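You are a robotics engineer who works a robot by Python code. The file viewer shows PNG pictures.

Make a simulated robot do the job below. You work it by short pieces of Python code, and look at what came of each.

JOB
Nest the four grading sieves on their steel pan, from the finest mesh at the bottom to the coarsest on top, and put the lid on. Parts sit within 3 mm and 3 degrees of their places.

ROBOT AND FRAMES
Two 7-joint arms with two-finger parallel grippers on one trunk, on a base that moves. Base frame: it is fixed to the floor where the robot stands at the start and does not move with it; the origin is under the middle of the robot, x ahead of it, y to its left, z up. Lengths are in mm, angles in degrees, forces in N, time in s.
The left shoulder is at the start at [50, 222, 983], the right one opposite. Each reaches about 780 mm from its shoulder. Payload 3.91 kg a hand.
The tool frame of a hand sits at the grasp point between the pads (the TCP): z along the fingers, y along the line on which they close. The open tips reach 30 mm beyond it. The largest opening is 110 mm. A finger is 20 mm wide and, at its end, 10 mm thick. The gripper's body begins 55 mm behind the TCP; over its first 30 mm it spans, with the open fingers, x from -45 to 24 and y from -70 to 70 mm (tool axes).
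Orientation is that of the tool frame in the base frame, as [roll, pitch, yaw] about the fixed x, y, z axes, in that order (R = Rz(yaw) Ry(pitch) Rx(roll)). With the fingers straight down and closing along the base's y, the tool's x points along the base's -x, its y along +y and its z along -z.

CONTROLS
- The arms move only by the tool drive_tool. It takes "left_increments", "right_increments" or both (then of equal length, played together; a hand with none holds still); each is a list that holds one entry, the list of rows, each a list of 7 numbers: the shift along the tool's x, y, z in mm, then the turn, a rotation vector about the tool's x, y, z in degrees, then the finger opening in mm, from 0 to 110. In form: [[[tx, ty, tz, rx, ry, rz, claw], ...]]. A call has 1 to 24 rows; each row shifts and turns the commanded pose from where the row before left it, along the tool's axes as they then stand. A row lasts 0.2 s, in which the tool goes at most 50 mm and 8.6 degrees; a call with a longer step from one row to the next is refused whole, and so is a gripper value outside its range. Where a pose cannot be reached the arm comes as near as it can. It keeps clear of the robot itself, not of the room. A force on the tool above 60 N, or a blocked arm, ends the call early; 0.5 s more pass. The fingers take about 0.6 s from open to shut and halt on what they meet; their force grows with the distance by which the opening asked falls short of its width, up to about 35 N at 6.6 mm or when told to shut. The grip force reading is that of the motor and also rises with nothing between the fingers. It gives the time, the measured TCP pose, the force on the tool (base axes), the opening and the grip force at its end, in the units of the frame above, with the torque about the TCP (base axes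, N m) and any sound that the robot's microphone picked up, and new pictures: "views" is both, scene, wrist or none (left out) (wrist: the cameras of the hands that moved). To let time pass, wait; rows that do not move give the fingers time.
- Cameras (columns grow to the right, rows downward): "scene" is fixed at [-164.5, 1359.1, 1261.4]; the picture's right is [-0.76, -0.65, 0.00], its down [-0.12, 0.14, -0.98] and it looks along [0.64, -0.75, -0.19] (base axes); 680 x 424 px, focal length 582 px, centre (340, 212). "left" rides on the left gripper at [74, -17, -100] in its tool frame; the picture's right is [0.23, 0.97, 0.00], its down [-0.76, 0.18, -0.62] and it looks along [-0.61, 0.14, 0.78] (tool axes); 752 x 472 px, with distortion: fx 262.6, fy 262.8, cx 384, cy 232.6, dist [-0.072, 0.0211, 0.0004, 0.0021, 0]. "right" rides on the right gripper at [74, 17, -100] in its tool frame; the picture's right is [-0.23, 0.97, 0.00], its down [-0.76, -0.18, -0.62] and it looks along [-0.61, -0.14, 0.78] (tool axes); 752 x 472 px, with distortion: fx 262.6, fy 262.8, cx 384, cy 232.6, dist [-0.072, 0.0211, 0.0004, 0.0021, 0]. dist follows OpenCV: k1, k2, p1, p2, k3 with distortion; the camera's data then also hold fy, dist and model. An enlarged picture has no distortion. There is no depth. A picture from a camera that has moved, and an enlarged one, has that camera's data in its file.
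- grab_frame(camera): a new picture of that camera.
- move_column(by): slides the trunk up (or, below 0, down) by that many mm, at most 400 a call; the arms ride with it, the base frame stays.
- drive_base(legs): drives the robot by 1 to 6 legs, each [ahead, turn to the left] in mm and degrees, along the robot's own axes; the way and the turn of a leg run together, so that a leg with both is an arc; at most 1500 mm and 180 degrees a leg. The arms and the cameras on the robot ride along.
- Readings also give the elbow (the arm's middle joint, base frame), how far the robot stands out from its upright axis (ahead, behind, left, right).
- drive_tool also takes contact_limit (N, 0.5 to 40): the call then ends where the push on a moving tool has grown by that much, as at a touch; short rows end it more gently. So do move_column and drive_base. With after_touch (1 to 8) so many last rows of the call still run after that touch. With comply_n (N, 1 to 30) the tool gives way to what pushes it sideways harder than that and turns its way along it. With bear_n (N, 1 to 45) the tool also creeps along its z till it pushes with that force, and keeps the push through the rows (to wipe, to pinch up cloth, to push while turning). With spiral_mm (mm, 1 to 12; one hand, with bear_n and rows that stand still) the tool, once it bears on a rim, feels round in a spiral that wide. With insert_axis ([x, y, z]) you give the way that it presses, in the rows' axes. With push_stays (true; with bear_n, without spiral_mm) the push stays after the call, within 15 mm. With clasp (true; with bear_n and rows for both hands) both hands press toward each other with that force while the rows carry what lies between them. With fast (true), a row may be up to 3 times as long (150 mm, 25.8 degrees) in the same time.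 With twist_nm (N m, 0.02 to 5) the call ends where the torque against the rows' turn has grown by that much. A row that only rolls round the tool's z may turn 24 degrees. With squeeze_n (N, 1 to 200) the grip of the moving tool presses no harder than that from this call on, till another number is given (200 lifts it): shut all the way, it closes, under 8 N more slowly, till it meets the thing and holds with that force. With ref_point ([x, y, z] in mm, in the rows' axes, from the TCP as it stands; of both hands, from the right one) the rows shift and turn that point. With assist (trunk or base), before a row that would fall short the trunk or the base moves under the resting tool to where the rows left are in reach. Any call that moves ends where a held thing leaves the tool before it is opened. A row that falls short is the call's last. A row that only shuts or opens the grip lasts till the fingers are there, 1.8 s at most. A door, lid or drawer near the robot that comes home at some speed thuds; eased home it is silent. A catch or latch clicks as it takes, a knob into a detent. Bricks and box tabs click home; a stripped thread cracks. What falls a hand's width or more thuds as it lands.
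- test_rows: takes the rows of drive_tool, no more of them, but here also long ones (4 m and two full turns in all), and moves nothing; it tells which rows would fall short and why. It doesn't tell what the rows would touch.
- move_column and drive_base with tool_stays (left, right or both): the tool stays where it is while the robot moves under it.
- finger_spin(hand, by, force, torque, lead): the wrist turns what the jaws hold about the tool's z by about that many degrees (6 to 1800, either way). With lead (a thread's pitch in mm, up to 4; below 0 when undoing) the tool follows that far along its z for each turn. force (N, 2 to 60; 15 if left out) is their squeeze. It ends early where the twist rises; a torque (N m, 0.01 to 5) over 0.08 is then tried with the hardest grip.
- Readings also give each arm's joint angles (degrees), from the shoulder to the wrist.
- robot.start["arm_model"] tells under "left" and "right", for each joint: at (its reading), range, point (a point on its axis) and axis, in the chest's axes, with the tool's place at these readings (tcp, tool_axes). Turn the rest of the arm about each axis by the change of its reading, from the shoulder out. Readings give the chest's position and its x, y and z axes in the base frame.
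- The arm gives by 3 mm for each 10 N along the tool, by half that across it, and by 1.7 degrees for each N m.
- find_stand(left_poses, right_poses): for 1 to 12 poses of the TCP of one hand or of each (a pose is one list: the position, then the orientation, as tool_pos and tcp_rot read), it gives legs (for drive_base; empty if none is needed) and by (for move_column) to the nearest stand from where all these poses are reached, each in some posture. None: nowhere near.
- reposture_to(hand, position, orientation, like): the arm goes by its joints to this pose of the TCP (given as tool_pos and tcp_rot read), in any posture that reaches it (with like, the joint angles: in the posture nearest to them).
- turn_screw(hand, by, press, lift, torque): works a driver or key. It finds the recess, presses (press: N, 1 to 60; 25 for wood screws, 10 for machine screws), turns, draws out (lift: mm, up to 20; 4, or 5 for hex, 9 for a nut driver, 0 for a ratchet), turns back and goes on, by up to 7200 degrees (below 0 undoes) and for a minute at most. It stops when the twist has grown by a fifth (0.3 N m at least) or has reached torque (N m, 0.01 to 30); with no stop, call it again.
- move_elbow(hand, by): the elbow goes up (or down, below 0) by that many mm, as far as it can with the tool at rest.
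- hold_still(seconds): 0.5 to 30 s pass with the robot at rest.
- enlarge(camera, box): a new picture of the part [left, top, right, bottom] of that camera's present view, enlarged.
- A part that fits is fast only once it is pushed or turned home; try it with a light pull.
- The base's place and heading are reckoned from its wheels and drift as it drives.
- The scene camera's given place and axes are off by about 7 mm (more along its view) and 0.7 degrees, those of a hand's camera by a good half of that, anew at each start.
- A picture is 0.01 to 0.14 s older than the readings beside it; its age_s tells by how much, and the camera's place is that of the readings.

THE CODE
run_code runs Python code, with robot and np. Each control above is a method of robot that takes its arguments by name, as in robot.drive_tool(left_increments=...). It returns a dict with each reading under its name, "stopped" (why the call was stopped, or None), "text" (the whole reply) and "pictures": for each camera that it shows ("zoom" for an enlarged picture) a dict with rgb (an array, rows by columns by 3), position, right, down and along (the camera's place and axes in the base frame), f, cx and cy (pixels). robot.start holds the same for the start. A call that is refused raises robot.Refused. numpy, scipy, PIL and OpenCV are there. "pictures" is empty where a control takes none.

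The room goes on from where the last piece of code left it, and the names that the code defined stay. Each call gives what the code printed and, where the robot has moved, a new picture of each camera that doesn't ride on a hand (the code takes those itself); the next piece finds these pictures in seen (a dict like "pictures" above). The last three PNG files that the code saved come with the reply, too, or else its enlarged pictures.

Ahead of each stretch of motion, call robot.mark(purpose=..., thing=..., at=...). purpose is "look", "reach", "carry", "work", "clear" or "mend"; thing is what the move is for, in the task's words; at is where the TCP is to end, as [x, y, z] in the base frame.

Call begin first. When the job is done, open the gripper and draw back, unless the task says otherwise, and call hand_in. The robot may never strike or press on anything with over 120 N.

Request:
begin()

```text
The code runs in /workdir/runs/start0.
time: 0.0
left_tool_pos: [393.7, 86.2, 1035.9]
left_tcp_rot: [-180.0, 0.0, -180.0]
left_wrist_force: [-1.0, 0.4, -0.8]
left_ft_torque: [0.0, -0.02, -0.02]
left_grip_width: 110.1
left_gripper_force: 0.1
left_joint angles: [112.9, 24.3, -72.9, 89.7, 112.9, -115.2, 73.8]
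left_elbow: [303.7, 327.2, 1095.8]
right_tool_pos: [434.3, -232.2, 1119.4]
right_tcp_rot: [-180.0, 0.0, 179.8]
right_wrist_force: [0.6, 0.5, -0.1]
right_ft_torque: [-0.01, 0.02, 0.01]
right_grip_width: 110.0
right_gripper_force: 0.0
right_joint angles: [140.1, 34.0, -107.4, 69.5, -54.9, 115.2, -142.9]
right_elbow: [217.9, -373.1, 1177.1]
trunk travel left (down, up): [-225.0, 257.0]
robot x, y, heading: [0.3, 0.5, -0.3]
stands out: [482.0, 293.0, 395.0, 442.0]
chest position: [-0.6, 0.5, 982.7]
chest axes: [[1.0, 0.0, 0.0], [0.0, 1.0, 0.0], [0.0, 0.0, 1.0]]
at 0 s; pictures: scene
```

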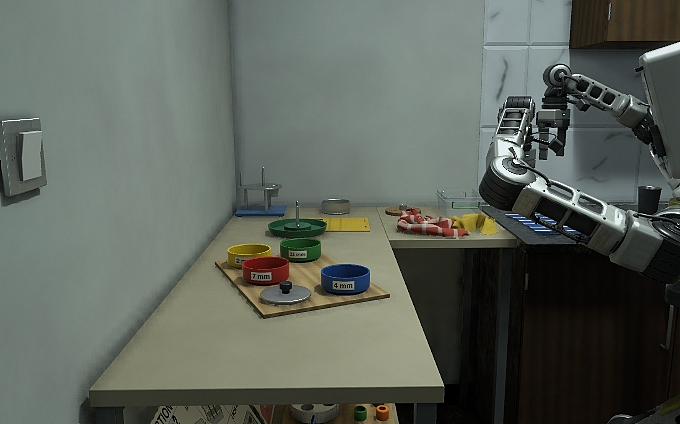

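```python
from PIL import Image
print(robot.start.keys())
print(robot.start['arm_model'])
r=robot.enlarge(camera='scene', box=[200,160,420,330])
print(r['text'])
Image.fromarray(r['pictures']['zoom']['rgb']).save('z1.png')
for c in ['left','right']:
    r=robot.grab_frame(camera=c)
    p=r['pictures'][c]
    print({k:v for k,v in p.items() if k!='rgb'})
    Image.fromarray(p['rgb']).save(c+'.png')
```

```text
dict_keys(['stopped', 'text', 'time', 'left_tool_pos', 'left_tcp_rot', 'left_wrist_force', 'left_ft_torque', 'left_grip_width', 'left_gripper_force', 'left_joint angles', 'left_elbow', 'right_tool_pos', 'right_tcp_rot', 'right_wrist_force', 'right_ft_torque', 'right_grip_width', 'right_gripper_force', 'right_joint angles', 'right_elbow', 'trunk travel left (down, up)', 'robot x, y, heading', 'stands out', 'chest position', 'chest axes', 'pictures', 'arm_model'])
{'left': {'at': [112.86, 24.31, -72.93, 89.71, 112.9, -115.17, 73.81], 'range': [[-66.0, 170.0], [-23.0, 147.0], [-147.0, 147.0], [2.0, 144.0], [-164.0, 164.0], [-115.0, 115.0], [-172.0, 172.0]], 'point': [[50.0, 157.8, 0.0], [50.0, 222.2, 0.0], [125.0, 259.0, 31.6], [304.9, 327.3, 113.8], [345.0, 255.6, 160.0], [394.5, 85.4, 243.3], [394.5, 85.4, 188.3]], 'axis': [[0.0, -1.0, 0.0], [-0.3885, 0.0, 0.9215], [-0.8397, -0.4117, -0.354], [0.4827, -0.2676, -0.8339], [-0.2528, 0.8691, -0.4252], [-0.9602, -0.2792, 0.0003], [0.0003, 0.0, 1.0]], 'slides': [False, False, False, False, False, False, False], 'tcp': [394.4, 85.4, 53.3], 'tool_axes': [[-1.0, -0.0005, 0.0003], [-0.0005, 1.0, 0.0], [-0.0003, 0.0, -1.0]]}, 'right': {'at': [140.05, 33.95, -107.43, 69.47, -54.92, 115.16, -142.85], 'range': [[-66.0, 170.0], [-23.0, 147.0], [-147.0, 147.0], [2.0, 144.0], [-164.0, 164.0], [-115.0, 115.0], [-172.0, 172.0]], 'point':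 [[50.0, -157.8, 0.0], [50.0, -222.2, 0.0], [97.6, -272.1, 56.8], [219.9, -372.6, 193.6], [292.5, -338.4, 243.2], [433.9, -231.6, 326.5], [433.9, -231.6, 271.5]], 'axis': [[0.0, -1.0, 0.0], [0.7666, 0.0, -0.6421], [0.5326, -0.5585, 0.6359], [-0.624, 0.2484, 0.7408], [0.7222, 0.5453, 0.4255], [-0.6027, 0.798, 0.0005], [0.0, 0.0006, -1.0]], 'slides': [False, False, False, False, False, False, False], 'tcp': [433.9, -231.5, 136.5], 'tool_axes': [[-1.0, 0.0014, 0.0], [0.0014, 1.0, 0.0006], [0.0, 0.0006, -1.0]]}}
2.49 times; it has an f, cx and cy of its own
{'position': array([ 321.2,   68.2, 1135.4]), 'right': array([-2.278e-01,  9.737e-01,  5.000e-04]), 'down': array([0.7612, 0.1777, 0.6237]), 'along': array([ 0.6072,  0.1425, -0.7817]), 'f': 262.6, 'cx': 384.0, 'cy': 232.6, 'fy': 262.8, 'dist': array([-0.072 ,  0.0211,  0.0004,  0.0021,  0.    ]), 'model': 'radial', 'age_s': 0.041}
{'position': array([ 358.4, -213.8, 1219.1]), 'right': array([ 2.277e-01,  9.737e-01, -3.000e-04]), 'down': array([ 0.7622, -0.1781,  0.6223]), 'along': array([ 0.6059, -0.142 , -0.7827]), 'f': 262.6, 'cx': 384.0, 'cy': 232.6, 'fy': 262.8, 'dist': array([-0.072 ,  0.0211,  0.0004,  0.0021,  0.    ]), 'model': 'radial', 'age_s': 0.035}
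at 0 s; pictures: z1.png, left.png, right.png
```

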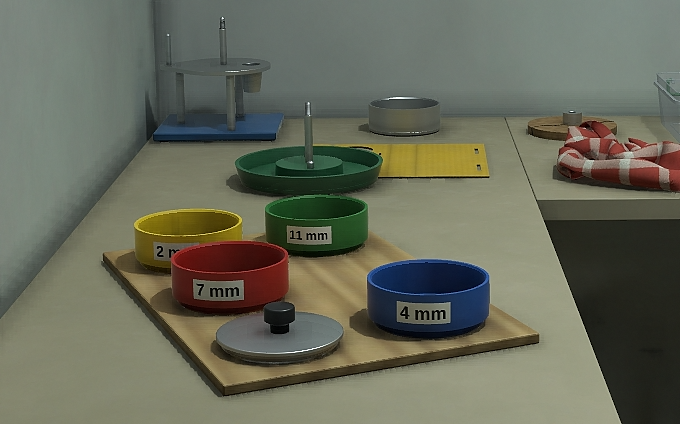

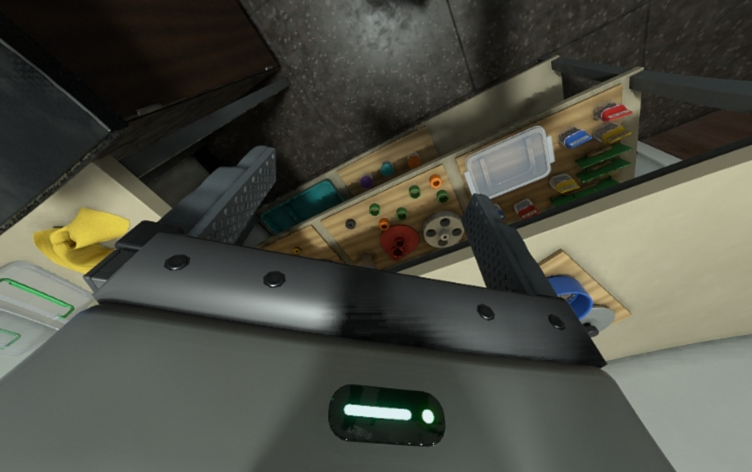

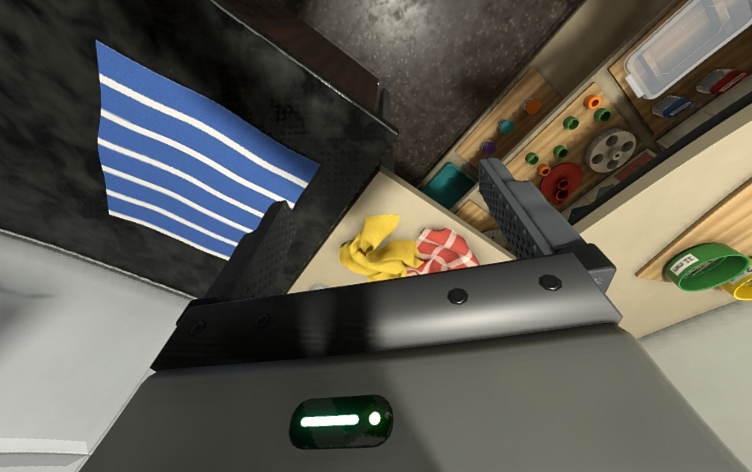

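```python
import cv2
def zoom(cam,box,name):
    r=robot.enlarge(camera=cam, box=box)
    p=r['pictures']['zoom']
    Image.fromarray(p['rgb']).save(name)
    print(name,{k:v for k,v in p.items() if k!='rgb'},p['rgb'].shape)
    return p
print({k:v for k,v in robot.start['pictures']['scene'].items() if k!='rgb'})
zA=zoom('scene',[215,232,328,303],'zA.png')
zB=zoom('scene',[255,250,385,325],'zB.png')
zC=zoom('scene',[270,175,383,246],'zC.png')
```

```text
{'position': array([-164.5, 1359.1, 1261.4]), 'right': array([-0.7616, -0.6481,  0.    ]), 'down': array([-0.1206,  0.1418, -0.9825]), 'along': array([ 0.6367, -0.7483, -0.1861]), 'f': 582.5, 'cx': 340.0, 'cy': 212.0, 'age_s': 0.088}
zA.png {'position': array([-164.5, 1359.1, 1261.4]), 'right': array([-0.7616, -0.6481,  0.    ]), 'down': array([-0.1206,  0.1418, -0.9825]), 'along': array([ 0.6367, -0.7483, -0.1861]), 'f': 3478.4, 'cx': 749.1, 'cy': -119.4, 'age_s': 0.088} (424, 680, 3)
zB.png {'position': array([-164.5, 1359.1, 1261.4]), 'right': array([-0.7616, -0.6481,  0.    ]), 'down': array([-0.1206,  0.1418, -0.9825]), 'along': array([ 0.6367, -0.7483, -0.1861]), 'f': 3046.7, 'cx': 444.6, 'cy': -182.9, 'age_s': 0.088} (424, 680, 3)
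zC.png {'position': array([-164.5, 1359.1, 1261.4]), 'right': array([-0.7616, -0.6481,  0.    ]), 'down': array([-0.1206,  0.1418, -0.9825]), 'along': array([ 0.6367, -0.7483, -0.1861]), 'f': 3478.4, 'cx': 420.6, 'cy': 221.0, 'age_s': 0.088} (424, 680, 3)
at 0 s; pictures: zA.png, zB.png, zC.png
```

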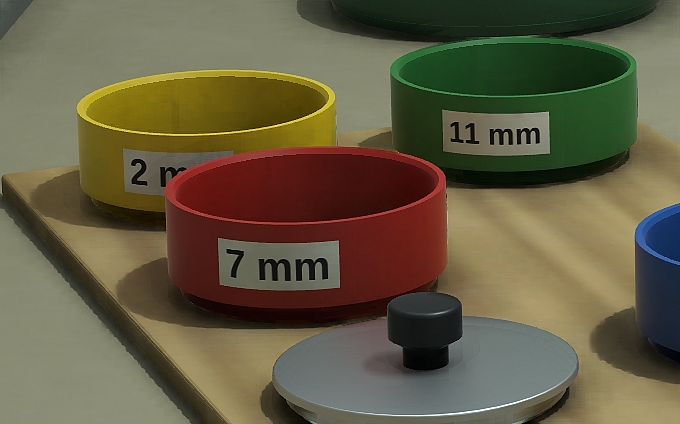

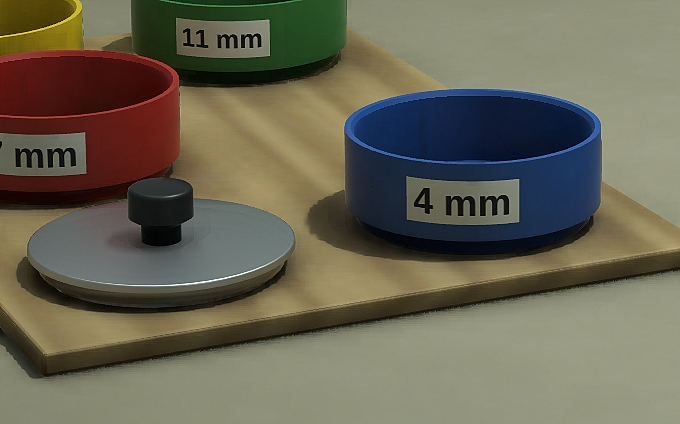

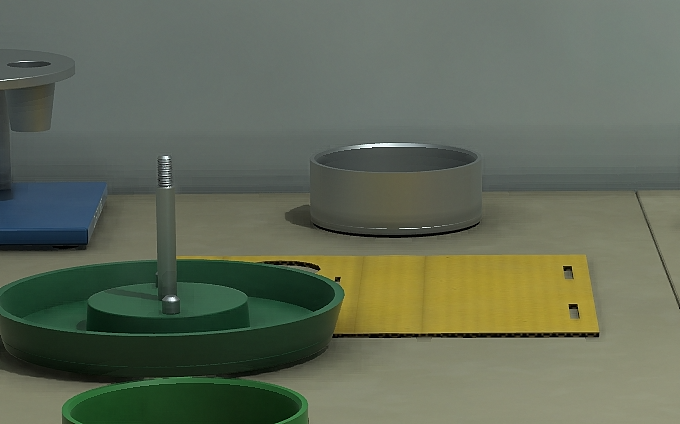

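```python
from scipy.spatial.transform import Rotation as Rot
from scipy.optimize import least_squares
np.set_printoptions(precision=2,suppress=True,linewidth=150)
def ray(p,u,v):
    if 'dist' in p and p['dist'] is not None:
        K=np.array([[p['f'],0,p['cx']],[0,p.get('fy',p['f']),p['cy']],[0,0,1]])
        xy=cv2.undistortPointsIter(np.array([[[u,v]]],float),K,np.array(p['dist'],float),None,None,(3,100,1e-9))[0,0]
        x,y=xy
    else:
        x=(u-p['cx'])/p['f'];y=(v-p['cy'])/p['f']
    d=np.array(p['along'])+x*np.array(p['right'])+y*np.array(p['down'])
    return np.array(p['position'],float),d/np.linalg.norm(d)
def onz(p,u,v,z):
    o,d=ray(p,u,v);return o+d*(z-o[2])/d[2]
def proj(p,X):
    X=np.atleast_2d(X)-np.array(p['position'])
    x=X@p['right'];y=X@p['down'];z=X@p['along']
    x=x/z;y=y/z
    if 'dist' in p and p['dist'] is not None:
        k1,k2,p1,p2,k3=p['dist'];r2=x*x+y*y
        s=1+k1*r2+k2*r2**2+k3*r2**3
        x,y=x*s+2*p1*x*y+p2*(r2+2*x*x),y*s+p1*(r2+2*y*y)+2*p2*x*y
    return np.stack([p['cx']+p['f']*x,p['cy']+p.get('fy',p['f'])*y],-1)
def tri(rays):
    A=np.zeros((3,3));b=np.zeros(3)
    for o,d in rays:
        M=np.eye(3)-np.outer(d,d);A+=M;b+=M@o
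    X=np.linalg.solve(A,b)
    return X,[np.linalg.norm((np.eye(3)-np.outer(d,d))@(X-o)) for o,d in rays]
S0=robot.start['pictures']['scene']
L0=robot.grab_frame(camera='left')['pictures']['left']
R0=robot.grab_frame(camera='right')['pictures']['right']
zL=zoom('left',[520,240,660,350],'zL.png')
zR=zoom('right',[612,200,752,340],'zR.png')
zS=zoom('scene',[190,170,530,382],'zS.png')
```

```text
zL.png {'position': array([ 321.2,   68.2, 1135.4]), 'right': array([-0.23,  0.97,  0.  ]), 'down': array([0.76, 0.18, 0.62]), 'along': array([ 0.61,  0.14, -0.78]), 'f': 1063.3, 'cx': -493.3, 'cy': -30.5, 'age_s': 0.041} (472, 752, 3)
zR.png {'position': array([ 358.4, -213.8, 1219.1]), 'right': array([ 0.23,  0.97, -0.  ]), 'down': array([ 0.76, -0.18,  0.62]), 'along': array([ 0.61, -0.14, -0.78]), 'f': 836.0, 'cx': -559.0, 'cy': 110.1, 'age_s': 0.035} (472, 752, 3)
zS.png {'position': array([-164.5, 1359.1, 1261.4]), 'right': array([-0.76, -0.65,  0.  ]), 'down': array([-0.12,  0.14, -0.98]), 'along': array([ 0.64, -0.75, -0.19]), 'f': 1164.9, 'cx': 300.0, 'cy': 84.0, 'age_s': 0.088} (424, 680, 3)
at 0 s; pictures: zL.png, zR.png, zS.png
```

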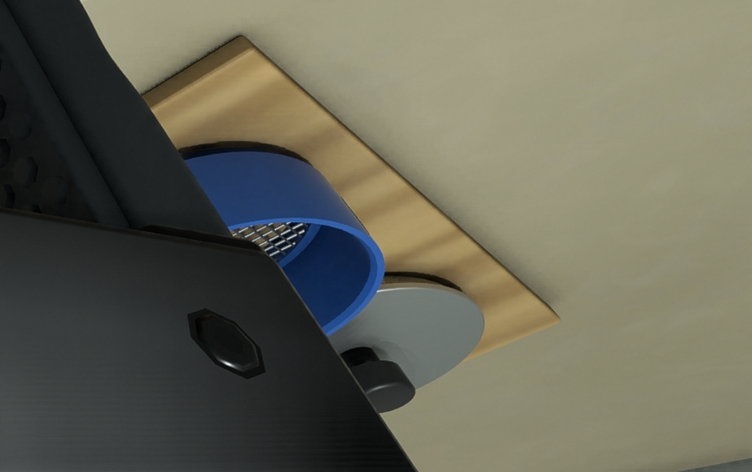

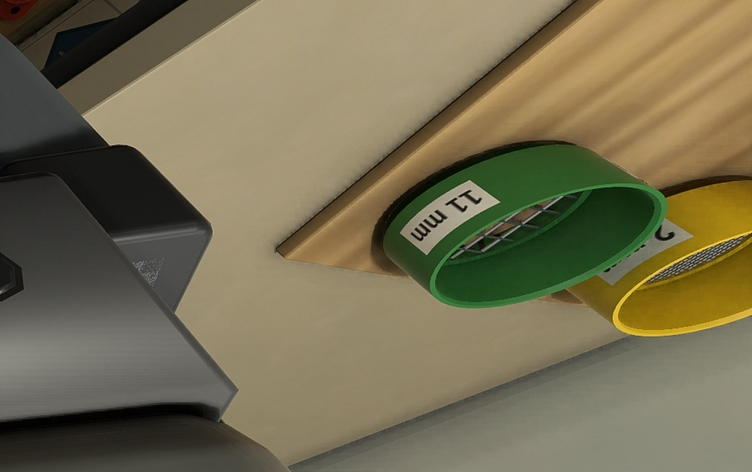

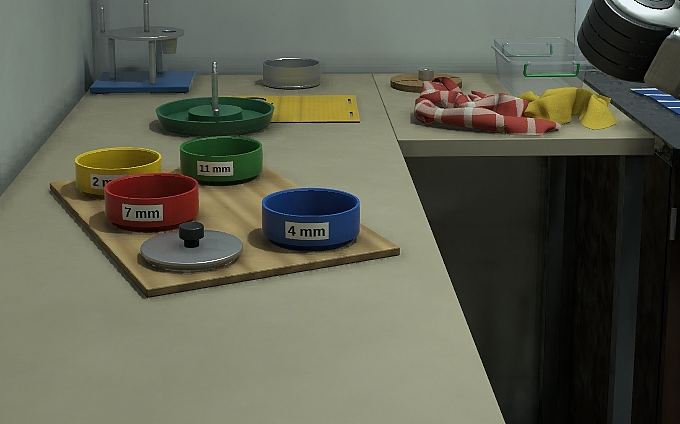

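```python
print(tri([ray(zS,399,249),ray(zL,252,47)]))
print(tri([ray(zS,147,291),ray(zL,560,320)]))
print('knob',tri([ray(zB,160,188),ray(zL,392,397)]))
for z in [800,820,840,860]:
  print(z)
  for n,(u,v) in dict(tl=(90,390),tr=(443,387),corner=(388,239),back=(379,207),backl=(236,207),ctr=(520,237)).items():
    print(n,onz(S0,u,v,z))
```

```text
(array([517.53, 390.72, 856.33]), [np.float64(4.790155751550963), np.float64(4.790155751550932)])
(array([635.14, 643.79, 854.31]), [np.float64(3.5042182436144804), np.float64(3.504218243614393)])
knob (array([665.71, 552.92, 889.41]), [np.float64(5.3976110556790395), np.float64(5.397611055679056)])
800
tl [714.71 954.17 800.  ]
tr [282.07 572.67 800.  ]
corner [ 967.59 -224.71  800.  ]
back [1359.27 -700.09  800.  ]
backl [1844.83 -286.89  800.  ]
ctr [ 636.3  -545.96  800.  ]
820
tl [676.6  971.72 820.  ]
tr [262.71 606.76 820.  ]
corner [ 918.51 -156.06  820.  ]
back [1293.22 -610.83  820.  ]
backl [1757.73 -215.54  820.  ]
ctr [ 601.59 -463.38  820.  ]
840
tl [638.49 989.27 840.  ]
tr [243.35 640.85 840.  ]
corner [869.44 -87.4  840.  ]
back [1227.17 -521.57  840.  ]
backl [1670.64 -144.2   840.  ]
ctr [ 566.88 -380.8   840.  ]
860
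tl [ 600.38 1006.82  860.  ]
tr [224.   674.94 860.  ]
corner [820.37 -18.75 860.  ]
back [1161.12 -432.31  860.  ]
backl [1583.54  -72.85  860.  ]
ctr [ 532.17 -298.23  860.  ]
at 0 s; pictures: none, as the robot has not moved
```

```python
def circ(c,r,z,n=360):
    a=np.linspace(0,2*np.pi,n,endpoint=False)
    return np.stack([c[0]+r*np.cos(a),c[1]+r*np.sin(a),np.full(n,z)],-1)
def ext(p,c,r,z):
    q=proj(p,circ(c,r,z));return np.array([q[:,0].min(),q[:,0].max(),q[:,1].min(),q[:,1].max()])
obs=dict(yellow=(zA,[77,336,70,141]),red=(zA,[166,446,147,227]),green=(zA,[391,637,37,98]),blue=(zB,[344,601,89,164]),pan=(zC,[310,481,143,172]))
for z in [890,895,900]:
  for n,(p,e) in obs.items():
    c0=onz(p,(e[0]+e[1])/2,(e[2]+e[3])/2,z)
    s=least_squares(lambda x:ext(p,x[:2],x[2],z)-e,[c0[0],c0[1],50])
    print(z,n,s.x,s.fun)
print(onz(zC,396,237,848))
for n,(u,v) in dict(tl=(90,390),tr=(443,387),corner=(388,239),back=(379,207),backl=(236,207),ctr=(520,237),greendish=(297,232),stand=(260,213)).items():
    print(n,onz(S0,u,v,848))
```

```text
890 yellow [948.95 408.64  55.12] [-0.82  0.83  3.48 -3.23]
890 red [821.69 467.87  54.64] [-0.54  0.54  2.08 -1.92]
890 green [896.35 274.56  54.99] [-0.27  0.27  1.17 -1.09]
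890 blue [639.06 396.47  54.91] [-0.21  0.21  0.76 -0.7 ]
890 pan [1259.2  -289.35   54.3 ] [-0.02  0.02  0.12 -0.12]
895 yellow [933.96 421.43  54.38] [-0.82  0.83  3.48 -3.23]
895 red [808.42 479.87  53.9 ] [-0.54  0.54  2.08 -1.92]
895 green [882.06 289.16  54.25] [-0.27  0.27  1.17 -1.09]
895 blue [628.24 409.42  54.18] [-0.21  0.21  0.76 -0.7 ]
895 pan [1240.03 -267.15   53.56] [-0.02  0.02  0.12 -0.12]
900 yellow [918.97 434.23  53.63] [-0.82  0.83  3.48 -3.23]
900 red [795.14 491.86  53.17] [-0.54  0.54  2.08 -1.92]
900 green [867.78 303.76  53.51] [-0.27  0.27  1.17 -1.09]
900 blue [617.42 422.38  53.44] [-0.21  0.21  0.76 -0.7 ]
900 pan [1220.87 -244.96   52.83] [-0.02  0.02  0.12 -0.12]
[1226.8 -252.4  848. ]
tl [623.24 996.29 848.  ]
tr [235.61 654.48 848.  ]
corner [849.81 -59.94 848.  ]
back [1200.75 -485.87  848.  ]
backl [1635.8  -115.66  848.  ]
ctr [ 553.   -347.77  848.  ]
greendish [1130.76   51.04  848.  ]
stand [1466.96  -91.75  848.  ]
at 0 s; pictures: none, as the robot has not moved
```

```python
def zoomb(cam,box,name,gam=0.55):
    r=robot.enlarge(camera=cam, box=box)
    p=r['pictures']['zoom']
    Image.fromarray((255*(p['rgb']/255.)**gam).astype(np.uint8)).save(name)
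    return p
zD=zoomb('scene',[340,180,680,424],'zD.png')
zE=zoomb('left',[60,0,440,240],'zE.png')
zF=zoomb('right',[200,0,600,250],'zF.png')
```

```text
at 0 s; pictures: zD.png, zE.png, zF.png
```

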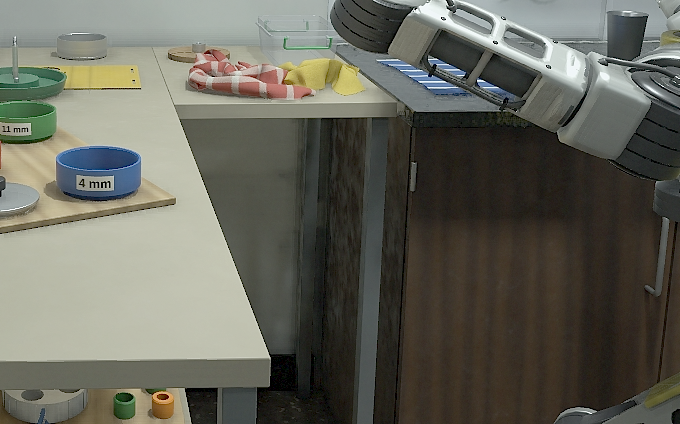

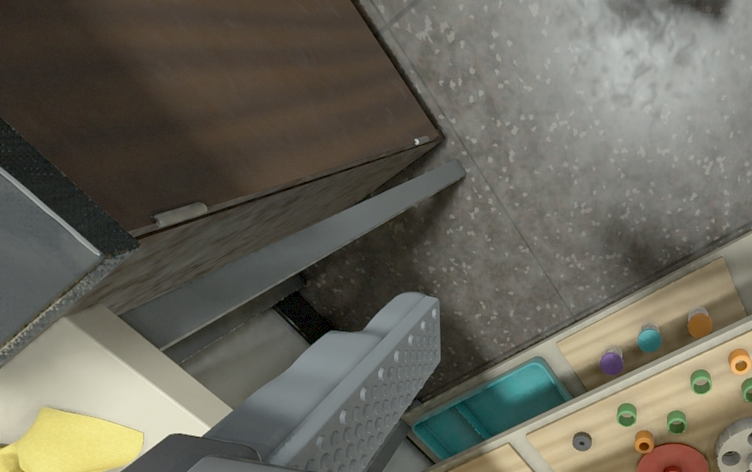

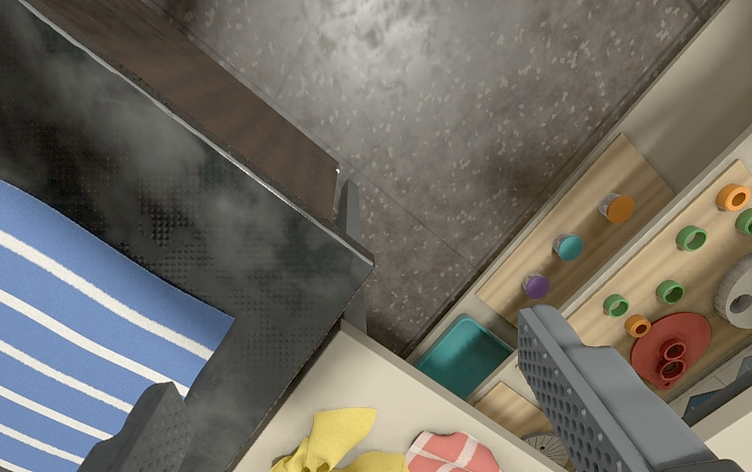

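```python
th=np.radians(41.0)
U=np.array([np.cos(th),np.sin(th),0]);V=np.array([-np.sin(th),np.cos(th),0])
def uv(X): return np.array([X@U,X@V,X[2]])
def xy(u,v,z=0): return U*u+V*v+np.array([0,0,z])
print('edge L', [uv(onz(L0,u,v,848)) for u,v in [(420,273),(550,228),(740,167)]])
print('edge R', [uv(onz(R0,u,v,848)) for u,v in [(600,222),(750,128)]])
print('edge S', [uv(onz(S0,u,v,848)) for u,v in [(443,387),(388,239),(379,207)]])
print('side table corner', tri([ray(zF,343,318),ray(zE,64,318)]), uv(onz(zF,343,318,848)),uv(onz(zD,399,103,848)))
print('counter corner',tri([ray(zF,373,263),ray(zE,103,255)]), uv(tri([ray(zF,373,263),ray(zE,103,255)])[0]))
print('leg foot',uv(onz(zE,465,170,0)),uv(onz(zF,350,182,0)))
print('cupboard corner',uv(onz(zE,443,138,0)),uv(onz(zE,355,0,0)))
print('shelf',[uv(onz(zE,u,v,z)) for (u,v) in [(420,402),(750,228)] for z in (0,100,200)])
print(proj(S0,[[0,0,z] for z in (300,500,600,700,983)]))
for u,v in [(615,418),(660,410)]:
    o,d=ray(S0,u,v); print(o+d*(-o[1]/d[1]))
def RPY(R): return Rot.from_matrix(R).as_euler('xyz',degrees=True)
def Rm(rpy): return Rot.from_euler('xyz',rpy,degrees=True).as_matrix()
for hand in ['left_poses','right_poses']:
  for yaw in [180,135,90]:
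    r=robot.find_stand(**{hand:[[1220,-250,895,180,0,yaw]]})
    print(hand,yaw,r['text'] if r else r)
```

```text
edge L [array([ 589.98, -253.86,  848.  ]), array([592.13, -54.98, 848.  ]), array([601.6 , 164.85, 848.  ])]
edge R [array([ 605.51, -386.56,  848.  ]), array([ 611.83, -177.7 ,  848.  ])]
edge S [array([607.2 , 339.37, 848.  ]), array([ 602.04, -602.77,  848.  ]), array([  587.46, -1154.45,   848.  ])]
side table corner (array([ 519.99, -256.04,  844.35]), [np.float64(1.3699161200540908), np.float64(1.3699161200539187)]) [ 222.3 -532.3  848. ] [ 204.03 -594.91  848.  ]
counter corner (array([ 479.31, -222.85,  837.19]), [np.float64(2.0597311689207767), np.float64(2.0597311689205586)]) [ 215.54 -482.65  837.19]
leg foot [ 258.88 -555.07    0.  ] [ 251.68 -559.79    0.  ]
cupboard corner [ 196.33 -556.65    0.  ] [ -24.91 -551.99    0.  ]
shelf [array([  630.94, -1034.76,     0.  ]), array([ 600.66, -957.65,  100.  ]), array([ 570.38, -880.54,  200.  ]), array([633.14, -80.98,   0.  ]), array([602.67, -87.88, 100.  ]), array([572.2 , -94.77, 200.  ])]
[[678.37 539.83]
 [688.34 458.89]
 [693.55 416.61]
 [698.91 373.04]
 [715.02 242.26]]
[152.9    0.   539.22]
[ 63.68   0.   592.15]
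left_poses 180 legs: None
by: None
left_poses 135 legs: None
by: None
left_poses 90 legs: None
by: None
right_poses 180 legs: None
by: None
right_poses 135 legs: None
by: None
right_poses 90 legs: None
by: None
at 0 s; pictures: scene
```

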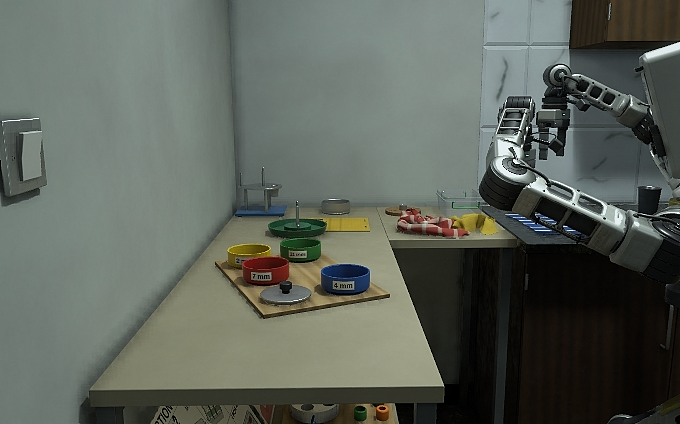

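```python
def Rtool(head,tilt,roll=0):
    # head: heading (deg) of the way the fingers lean; tilt from straight down
    return Rot.from_euler('z',head,degrees=True).as_matrix()@Rot.from_euler('y',-tilt,degrees=True).as_matrix()@np.diag([-1.,1,-1])@Rot.from_euler('z',roll,degrees=True).as_matrix()
print(Rtool(0,30))
for hand in ['left_poses','right_poses']:
  for pos in [[628,409,895],[934,421,895],[1000,-150,895],[1100,-200,895],[1190,-220,895]]:
    for head,tilt in [(0,0),(0,30),(0,50),(-30,45)]:
      r=robot.find_stand(**{hand:[list(pos)+list(RPY(Rtool(head,tilt)))]})
      print(hand,pos,head,tilt,r['text'].replace('\n',' '))
```

```text
[[-0.87  0.    0.5 ]
 [ 0.    1.    0.  ]
 [-0.5   0.   -0.87]]
left_poses [628, 409, 895] 0 0 legs: [[0.0, 26.6], [167.7, 0.0], [0.0, -26.6]] by: 0.0
left_poses [628, 409, 895] 0 30 legs: [[75.0, 0.0]] by: 0.0
left_poses [628, 409, 895] 0 50 legs: [] by: 0.0
left_poses [628, 409, 895] -30 45 legs: [[75.0, 0.0]] by: 0.0
left_poses [934, 421, 895] 0 0 legs: [[0.0, 14.0], [309.2, 0.0], [0.0, -44.0]] by: 100.0
left_poses [934, 421, 895] 0 30 legs: [[0.0, 14.0], [309.2, 0.0], [0.0, -29.0]] by: 0.0
left_poses [934, 421, 895] 0 50 legs: [[0.0, 14.0], [309.2, 0.0], [0.0, -14.0]] by: 0.0
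left_poses [934, 421, 895] -30 45 legs: [[0.0, 14.0], [309.2, 0.0], [0.0, -29.0]] by: 0.0
left_poses [1000, -150, 895] 0 0 legs: [[300.0, 0.0], [0.0, -90.0]] by: 100.0
left_poses [1000, -150, 895] 0 30 legs: [[300.0, 0.0], [0.0, -60.0]] by: 0.0
left_poses [1000, -150, 895] 0 50 legs: [[225.0, 0.0], [0.0, -60.0]] by: 0.0
left_poses [1000, -150, 895] -30 45 legs: [[225.0, 0.0], [0.0, -60.0]] by: 0.0
left_poses [1100, -200, 895] 0 0 legs: None by: None
left_poses [1100, -200, 895] 0 30 legs: [[300.0, 0.0], [0.0, -90.0]] by: 100.0
left_poses [1100, -200, 895] 0 50 legs: [[300.0, 0.0], [0.0, -90.0]] by: 0.0
left_poses [1100, -200, 895] -30 45 legs: [[300.0, 0.0], [0.0, -90.0]] by: 0.0
left_poses [1190, -220, 895] 0 0 legs: None by: None
left_poses [1190, -220, 895] 0 30 legs: None by: None
left_poses [1190, -220, 895] 0 50 legs: [[300.0, 0.0], [0.0, -90.0]] by: 0.0
left_poses [1190, -220, 895] -30 45 legs: None by: None
right_poses [628, 409, 895] 0 0 legs: [[0.0, 56.3], [270.4, 0.0], [0.0, -26.3]] by: 100.0
right_poses [628, 409, 895] 0 30 legs: [[0.0, 71.6], [237.2, 0.0], [0.0, -41.6]] by: 0.0
right_poses [628, 409, 895] 0 50 legs: [[0.0, 56.3], [270.4, 0.0], [0.0, -41.3]] by: 0.0
right_poses [628, 409, 895] -30 45 legs: [[0.0, 76.0], [309.2, 0.0], [0.0, -46.0]] by: 0.0
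right_poses [934, 421, 895] 0 0 legs: [[0.0, 14.0], [309.2, 0.0], [0.0, 76.0]] by: 100.0
right_poses [934, 421, 895] 0 30 legs: [[0.0, 33.7], [270.4, 0.0], [0.0, 56.3]] by: 0.0
right_poses [934, 421, 895] 0 50 legs: [[0.0, 33.7], [270.4, 0.0], [0.0, 26.3]] by: 0.0
right_poses [934, 421, 895] -30 45 legs: [[0.0, 33.7], [270.4, 0.0], [0.0, 56.3]] by: 0.0
right_poses [1000, -150, 895] 0 0 legs: [[300.0, 0.0], [0.0, 60.0]] by: 100.0
right_poses [1000, -150, 895] 0 30 legs: [[300.0, 0.0], [0.0, 30.0]] by: 0.0
right_poses [1000, -150, 895] 0 50 legs: [[300.0, 0.0], [0.0, 15.0]] by: 0.0
right_poses [1000, -150, 895] -30 45 legs: [[300.0, 0.0], [0.0, 30.0]] by: 0.0
right_poses [1100, -200, 895] 0 0 legs: None by: None
right_poses [1100, -200, 895] 0 30 legs: [[300.0, 0.0], [0.0, 60.0]] by: 100.0
right_poses [1100, -200, 895] 0 50 legs: [[300.0, 0.0], [0.0, 60.0]] by: 0.0
right_poses [1100, -200, 895] -30 45 legs: [[300.0, 0.0], [0.0, 60.0]] by: 0.0
right_poses [1190, -220, 895] 0 0 legs: None by: None
right_poses [1190, -220, 895] 0 30 legs: None by: None
right_poses [1190, -220, 895] 0 50 legs: [[300.0, 0.0], [0.0, 60.0]] by: 0.0
right_poses [1190, -220, 895] -30 45 legs: None by: None
at 0 s; pictures: scene
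```

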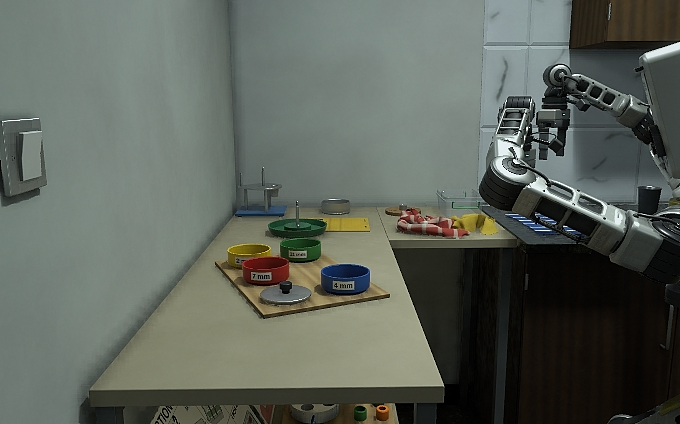

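```python
for n,p in (('L',L0),('R',R0)):
    im=(255*(p['rgb']/255.)**0.55).astype(np.uint8)
    im=cv2.resize(im,None,fx=2,fy=2,interpolation=cv2.INTER_CUBIC)
    for X in np.arange(0,700,100):
        for Y in np.arange(-500,600,100):
            q=proj(p,[X,Y,0])[0]*2
            cv2.circle(im,(int(q[0]),int(q[1])),2,(255,255,0),-1)
            if Y%200==0: cv2.putText(im,f'{X},{Y}',(int(q[0]),int(q[1])),0,0.35,(255,255,0),1)
    Image.fromarray(im[:600]).save(n+'g.png')
```

```text
at 0 s; pictures: Lg.png, Rg.png
```

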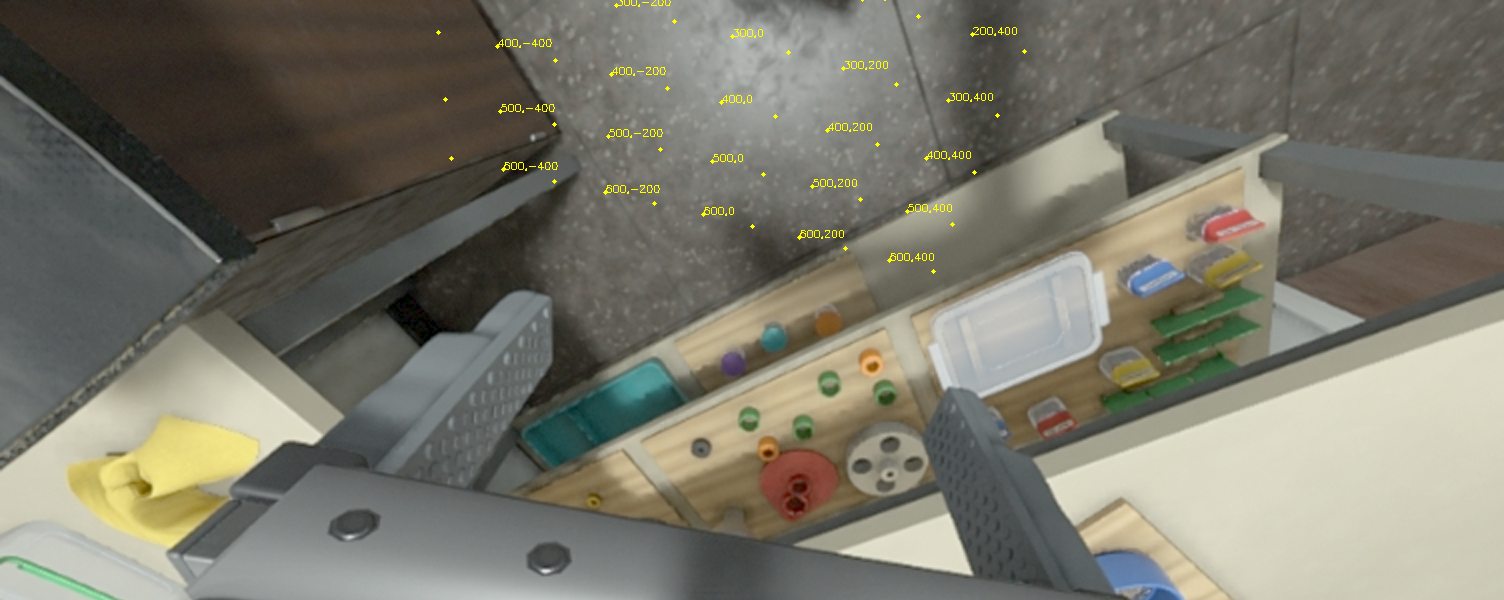

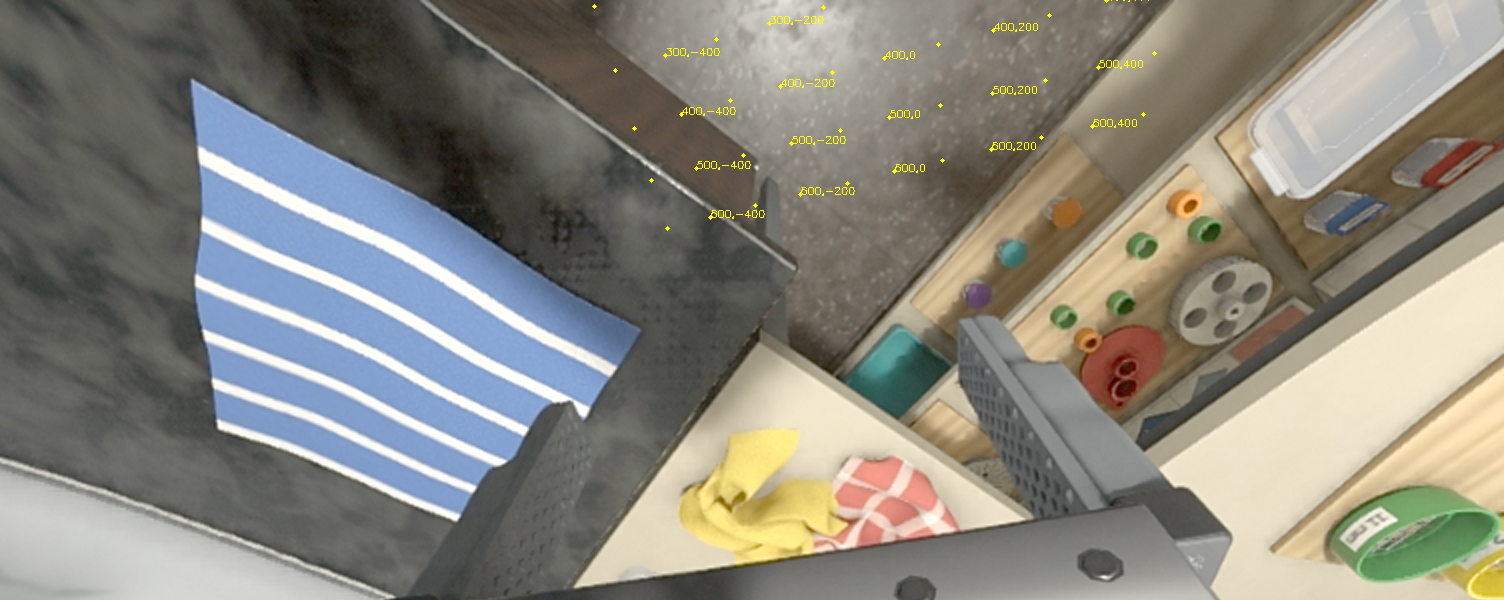

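```python
def adj(p,x):
    R=Rot.from_rotvec(np.radians(x[3:6])).as_matrix()
    q=dict(p);q['position']=np.array(p['position'])+x[:3]
    for k in ('right','down','along'): q[k]=R@np.array(p[k])
    return q
def circ_res(p,pts,c,r,z):
    q=proj(p,circ(c,r,z,1440))
    from scipy.spatial import cKDTree
    d,i=cKDTree(q).query(pts)
    t=q[(i+1)%len(q)]-q[i-1];t/=np.linalg.norm(t,axis=1)[:,None]
    e=np.array(pts)-q[i]
    return e[:,0]*t[:,1]-e[:,1]*t[:,0]
greenR=np.array([(430,285),(445,257),(490,224),(550,196),(610,183),(650,187),(668,207),(650,243),(600,277),(540,300),(480,308),(445,303)],float)
yelR=np.array([(612,317),(625,290),(680,256),(740,235),(640,337),(700,334),(750,320)],float)
blueL=np.array([(230,226),(280,218),(330,220),(370,238),(385,265),(376,296),(340,330)],float)
names=['yellow','red','green','blue']
def unpack(x):
    return dict(s=x[:6],l=x[6:12],r=x[12:18],zt=x[18],zb=x[19],zr=x[20],R=x[21],zp=x[22],c=x[23:33].reshape(5,2),P=x[33:].reshape(-1,2))
def res(x):
    d=unpack(x);o=[]
    o+=list(d['s'][:3]/5)+list(d['s'][3:]/0.45)+list(d['l'][:3]/3)+list(d['l'][3:]/0.35)+list(d['r'][:3]/3)+list(d['r'][3:]/0.35)
    for i,n in enumerate(names+['pan']):
        p,e=obs[n];z=d['zp'] if n=='pan' else d['zr']
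        o+=list((ext(adj(p,d['s']),d['c'][i],d['R'],z)-e)/np.array([1,1,2,2]))
    o+=list(circ_res(adj(zR,d['r']),greenR,d['c'][2],d['R'],d['zr'])/2)
    o+=list(circ_res(adj(zR,d['r']),yelR,d['c'][0],d['R'],d['zr'])/2)
    o+=list(circ_res(adj(zL,d['l']),blueL,d['c'][3],d['R'],d['zr'])/2)
    P=d['P']
    for k,z,ob in [(0,d['zb'],[(zS,'s',399,249),(zL,'l',252,47)]),(1,d['zb'],[(zS,'s',147,291),(zL,'l',560,320)]),(2,d['zt'],[(zD,'s',399,103),(zE,'l',64,318),(zF,'r',343,318)])]:
        for p,c,u,v in ob: o+=list((proj(adj(p,d[c]),[P[k][0],P[k][1],z])[0]-[u,v])/1.5)
    o.append((d['zb']-d['zt']-8)/2)
    o.append((d['zr']-d['zb']-39)/3)
    o.append((ext(adj(zC,d['s']),d['c'][4],d['R'],d['zt'])[3]-236)/2)
    return np.array(o)
x0=np.r_[np.zeros(18),848,856,895,54,890,934,421,808,480,882,289,628,409,1240,-267,517,390,635,644,520,-256]
s=least_squares(res,x0)
d=unpack(s.x);print(d);print(s.fun)
for n,c in zip(names+['pan'],d['c']): print(n,c,uv(np.r_[c,0]))
Sc=adj(S0,d['s'])
for n,(u,v) in dict(tl=(90,390),tr=(443,387),corner=(388,239),back=(379,207),backl=(236,207),ctr=(520,237),greendish=(297,232),stand=(260,213),boxl=(440,220),boxr=(487,220)).items():
    print(n,onz(Sc,u,v,d['zt']),uv(onz(Sc,u,v,d['zt'])))
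```

```text
{'s': array([-1.14, -1.49, -0.25,  0.73,  0.05, -0.05]), 'l': array([-0.43,  1.81,  0.1 , -0.02,  0.27, -0.27]), 'r': array([ 0.84, -1.27, -0.01, -0.27,  0.19,  0.06]), 'zt': np.float64(839.5685477131568), 'zb': np.float64(847.697334761836), 'zr': np.float64(889.2047272992165), 'R': np.float64(52.96109426802582), 'zp': np.float64(878.2968480903116), 'c': array([[ 911.69,  440.77],
       [ 789.97,  497.01],
       [ 853.92,  318.11],
       [ 610.5 ,  430.55],
       [1217.69, -242.31]]), 'P': array([[ 517.13,  395.74],
       [ 636.06,  647.4 ],
       [ 520.5 , -259.75]])}
[-0.23 -0.3  -0.05  1.62  0.11 -0.1  -0.14  0.6   0.03 -0.05  0.77 -0.77  0.28 -0.42 -0.   -0.77  0.54  0.18  0.45 -0.04  0.78 -1.58 -0.4   0.41
  0.23 -0.41 -0.62  0.13  0.51  0.69  0.27 -0.07  0.06  0.52 -0.25  0.25 -0.41  0.39  0.27  0.24  0.44 -0.37 -0.34  0.47  0.82 -1.16 -1.36 -0.92
  0.47  0.74  0.36 -2.11 -1.56 -0.32  0.58 -0.83 -1.14 -0.34 -0.39 -0.5   0.36  0.23 -0.39 -0.23  0.47 -0.4   0.1   0.24 -0.55 -0.5  -0.07 -0.52
 -0.35 -0.18  0.07 -0.41  0.02  0.32  0.06  0.84 -0.14]
yellow [911.69 440.77] [ 977.23 -265.47    0.  ]
red [789.97 497.01] [ 922.27 -143.17    0.  ]
green [853.92 318.11] [ 853.16 -320.14    0.  ]
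blue [610.5  430.55] [743.21 -75.59   0.  ]
pan [1217.69 -242.31] [ 760.03 -981.75    0.  ]
tl [626.95 996.98 839.57] [1127.25  341.11  839.57]
tr [232.51 659.85 839.57] [608.37 345.46 839.57]
corner [822.02 -21.71 839.57] [ 606.14 -555.68  839.57]
back [1146.52 -413.83  839.57] [  593.8  -1064.5    839.57]
backl [1582.88  -72.11  839.57] [ 1147.31 -1092.89   839.57]
ctr [ 526.87 -289.11  839.57] [ 207.96 -563.85  839.57]
greendish [1099.52   82.81  839.57] [ 884.15 -658.86  839.57]
stand [1420.41  -50.19  839.57] [1039.07 -969.76  839.57]
boxl [ 840.52 -351.97  839.57] [ 403.43 -817.06  839.57]
boxr [ 715.05 -451.1   839.57] [ 243.7  -809.56  839.57]
at 0 s; pictures: none, as the robot has not moved
```

```python
cal=d
AM=robot.start['arm_model']
def fk(hand,q,allp=False):
    m=AM[hand];R=np.eye(3);t=np.zeros(3);pts=[]
    for i in range(7):
        a=np.array(m['axis'][i]);a=a/np.linalg.norm(a);p=np.array(m['point'][i])
        pts.append(R@p+t)
        Ri=Rot.from_rotvec(a*np.radians(q[i]-m['at'][i])).as_matrix()
        t=R@(p-Ri@p)+t;R=R@Ri
    T=R@np.array(m['tcp'])+t;Q=R@np.array(m['tool_axes']).T
    return (T,Q,np.array(pts)) if allp else (T,Q)
def Rz(a): return Rot.from_euler('z',a,degrees=True).as_matrix()
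def ik(hand,pos,R,q0,w=0.02,marg=3):
    rg=np.array(AM[hand]['range'])
    q0=np.clip(q0,rg[:,0]+marg+.01,rg[:,1]-marg-.01)
    def f(q):
        T,Q=fk(hand,q)
        return np.r_[T-pos,Rot.from_matrix(Q@R.T).as_rotvec()*300,w*(q-q0)]
    s=least_squares(f,q0,bounds=(rg[:,0]+marg,rg[:,1]-marg))
    return s.x,np.linalg.norm(s.fun[:6])
for h in ('left','right'):
    T,Q,P=fk(h,AM[h]['at'],True);print(P,np.linalg.norm(P[3]-P[1]),np.linalg.norm(P[5]-P[3]))
for q in ([0,0,0,2,0,0,0],[90,0,0,2,0,0,0],[90,45,0,2,0,0,0],[90,0,0,90,0,0,0],[90,0,-90,90,0,0,0],[45,45,0,60,0,0,0]):
    T,Q,P=fk('right',q,True);print(q,'elb',P[3],'wr',P[5],'T',T,'x',Q[:,0],'z',Q[:,2])
```

```text
[[ 50.  157.8   0. ]
 [ 50.  222.2   0. ]
 [125.  259.   31.6]
 [304.9 327.3 113.8]
 [345.  255.6 160. ]
 [394.5  85.4 243.3]
 [394.5  85.4 188.3]] 298.279164542212 288.6416809818014
[[  50.  -157.8    0. ]
 [  50.  -222.2    0. ]
 [  97.6 -272.1   56.8]
 [ 219.9 -372.6  193.6]
 [ 292.5 -338.4  243.2]
 [ 433.9 -231.6  326.5]
 [ 433.9 -231.6  271.5]] 298.27358247085846 288.6856594983547
[0, 0, 0, 2, 0, 0, 0] elb [  69.95 -222.28 -297.6 ] wr [  60.   -222.26 -586.12] T [  66.66 -222.21 -776.  ] x [-1.   -0.   -0.03] z [ 0.03  0.   -1.  ]
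[90, 0, 0, 2, 0, 0, 0] elb [ 347.6  -222.28   19.95] wr [ 636.12 -222.26   10.  ] T [ 826.   -222.21   16.66] x [ 0.03 -0.   -1.  ] z [1.   0.   0.03]
[90, 45, 0, 2, 0, 0, 0] elb [ 260.38 -432.69   19.95] wr [ 464.4  -636.69    9.99] T [ 598.71 -770.92   16.66] x [ 0.02 -0.02 -1.  ] z [ 0.71 -0.71  0.03]
[90, 0, 0, 90, 0, 0, 0] elb [ 347.6  -222.28   19.95] wr [ 367.63 -222.27  307.95] T [ 367.59 -222.22  497.95] x [ 1. -0.  0.] z [-0.  0.  1.]
[90, 0, -90, 90, 0, 0, 0] elb [ 347.61 -202.25    0.05] wr [367.65  85.74   0.04] T [367.63 275.74  -0.01] x [ 1. -0.  0.] z [ 0.  1. -0.]
[45, 45, 0, 60, 0, 0, 0] elb [ 212.87 -432.69 -134.65] wr [ 462.82 -546.77  -46.04] T [ 626.69 -613.89   22.81] x [ 0.08 -0.61 -0.79] z [ 0.86 -0.35  0.36]
at 0 s; pictures: none, as the robot has not moved
```

```python
from scipy.spatial.transform import Slerp
from scipy.interpolate import CubicSpline, PchipInterpolator
state=dict(robot.start)
def upd(r):
    for k,v in r.items():
        if k not in('text','pictures'): state[k]=v
    return r
def pose(h): return np.array(state[h+'_tool_pos'],float),Rm(state[h+'_tcp_rot'])
def to_rows(p0,R0_,poses,claws):
    rows=[];p,R=p0,R0_
    for (p1,R1),c in zip(poses,claws):
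        rows.append([float(v) for v in np.r_[R.T@(p1-p),np.degrees(Rot.from_matrix(R.T@R1).as_rotvec()),c]])
        p,R=p1,R1
    return rows
def smooth(s): return s*s*(3-2*s)
def line(p0,R0_,p1,R1,n,ease=True):
    sl=Slerp([0,1],Rot.from_matrix([R0_,R1]));s=np.arange(1,n+1)/n
    if ease: s=0.5*s+0.5*smooth(s)
    return [(p0+(p1-p0)*t,sl(t).as_matrix()) for t in s]
def chk(rows):
    a=np.array(rows);return len(rows),np.linalg.norm(a[:,:3],axis=1).max().round(1),np.linalg.norm(a[:,3:6],axis=1).max().round(1)
p,R=pose('left')
for tgt,head,tilt in [((200,400,900),-60,0),((200,420,880),-45,0),((170,430,860),-60,0),((220,420,900),-70,0)]:
    ps=line(p,R,np.array(tgt,float),Rtool(head,tilt),13)
    rows=to_rows(p,R,ps,[110]*13)
    q=np.array(AM['left']['at'])
    for pp,RR in ps: q,e=ik('left',pp-[0,0,983],RR,q,marg=0)
    print(tgt,head,chk(rows),q,e,fk('left',q,True)[2][3])
    print(robot.test_rows(left_increments=[rows])['text'])
```

```text
(200, 400, 900) -60 (13, np.float64(37.7), np.float64(5.8)) [ 100.78  111.53  -70.77  136.13  109.27 -112.81  -32.17] 0.001635907964629446 [-41.26 505.97 -10.71]
every row is in reach
(200, 420, 880) -45 (13, np.float64(40.0), np.float64(4.3)) [  97.46  115.47  -73.78  134.61  104.27 -108.46  -24.01] 0.0014736705779755097 [-60.45 499.13  -8.86]
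every row is in reach
(170, 430, 860) -60 (13, np.float64(42.9), np.float64(5.8)) [  98.03  124.55  -77.49  137.63  101.3  -106.19  -45.82] 0.001716361148895023 [-101.82  478.38  -17.07]
every row is in reach
(220, 420, 900) -70 (13, np.float64(38.4), np.float64(6.7)) [ 100.91  108.99  -73.19  130.45  105.63 -112.73  -45.92] 0.0014675352299474995 [-28.41 509.84  -9.25]
every row is in reach
at 0 s; pictures: scene
```

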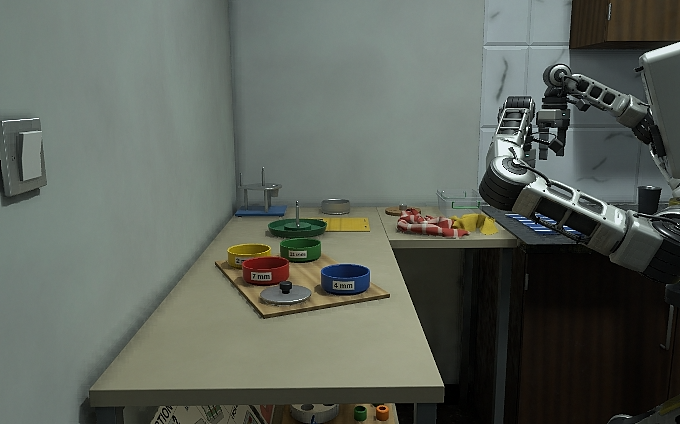

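```python
robot.mark(purpose='reach',thing='2 mm sieve (trunk up to working height)',at=[434,-232,1259])
r=upd(robot.move_column(by=140));print(r['text'])
p,R=pose('left')
tgt=np.array([200,400,1040.])
rows=to_rows(p,R,line(p,R,tgt,Rtool(-60,0),12),[110]*12);print(chk(rows))
robot.mark(purpose='clear',thing='left hand out of the way of the sieves',at=list(tgt))
r=upd(robot.drive_tool(left_increments=[rows],views='wrist'));print(r['text'])
L1=r['pictures']['left']
def grid(p,name,z=0,xs=np.arange(-400,700,100),ys=np.arange(-500,600,100),gam=0.55):
    im=(255*(p['rgb']/255.)**gam).astype(np.uint8)
    im=cv2.resize(im,None,fx=2,fy=2,interpolation=cv2.INTER_CUBIC)
    for X in xs:
        for Y in ys:
            if (np.array([X,Y,z])-p['position'])@p['along']<100: continue
            q=proj(p,[X,Y,z])[0]*2
            if abs(q).max()>5000: continue
            cv2.circle(im,(int(q[0]),int(q[1])),2,(255,255,0),-1)
            if Y%200==0 and X%200==0: cv2.putText(im,f'{X},{Y}',(int(q[0]),int(q[1])),0,0.35,(255,255,0),1)
    Image.fromarray(im).save(name)
grid(L1,'Lg.png')
```

```text
time: 2.3
left_tool_pos: [394.7, 84.9, 1175.5]
left_tcp_rot: [-180.0, -0.1, -180.0]
left_wrist_force: [0.5, 0.2, 0.8]
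left_ft_torque: [0.01, 0.01, -0.01]
left_grip_width: 110.1
left_gripper_force: 0.0
left_joint angles: [112.9, 24.3, -73.0, 89.6, 113.0, -115.2, 73.8]
left_elbow: [304.1, 327.7, 1238.7]
right_tool_pos: [433.4, -231.5, 1259.9]
right_tcp_rot: [-180.0, 0.0, 179.8]
right_wrist_force: [-0.4, 0.3, 0.5]
right_ft_torque: [0.01, 0.02, 0.03]
right_grip_width: 110.0
right_gripper_force: 0.1
right_joint angles: [140.2, 33.8, -107.6, 69.3, -54.8, 115.2, -143.0]
right_elbow: [216.8, -371.5, 1318.6]
trunk travel left (down, up): [-365.0, 117.0]
robot x, y, heading: [0.3, 0.5, -0.3]
stands out: [482.0, 293.0, 395.0, 442.0]
chest position: [0.1, -0.3, 1121.6]
chest axes: [[1.0, 0.0, -0.0001], [0.0, 1.0, 0.0], [0.0001, 0.0, 1.0]]
(12, np.float64(40.9), np.float64(6.2))
time: 5.1
left_tool_pos: [200.8, 401.4, 1039.5]
left_tcp_rot: [179.7, 0.2, 119.9]
left_wrist_force: [0.4, -0.5, 0.3]
left_ft_torque: [-0.01, 0.02, 0.01]
left_grip_width: 110.1
left_gripper_force: 0.1
left_joint angles: [104.5, 111.3, -73.3, 135.8, 109.0, -114.2, -32.2]
left_elbow: [-38.0, 505.3, 1105.0]
right_tool_pos: [434.2, -232.0, 1258.6]
right_tcp_rot: [-180.0, 0.0, 179.8]
right_wrist_force: [0.3, 0.4, 0.2]
right_ft_torque: [0.02, 0.04, -0.01]
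right_grip_width: 110.0
right_gripper_force: 0.1
right_joint angles: [140.3, 33.7, -107.6, 69.0, -54.7, 115.3, -143.0]
right_elbow: [220.8, -370.4, 1313.5]
left joints allow a turn about the tool's z of: [140.0, -210.0]
trunk travel left (down, up): [-365.0, 117.0]
robot x, y, heading: [0.3, 0.5, -0.3]
stands out: [482.0, 293.0, 569.0, 441.0]
chest position: [0.1, -0.3, 1121.2]
chest axes: [[1.0, 0.0, -0.0001], [0.0, 1.0, 0.0], [0.0001, 0.0, 1.0]]
at 5 s; pictures: scene, Lg.png
```

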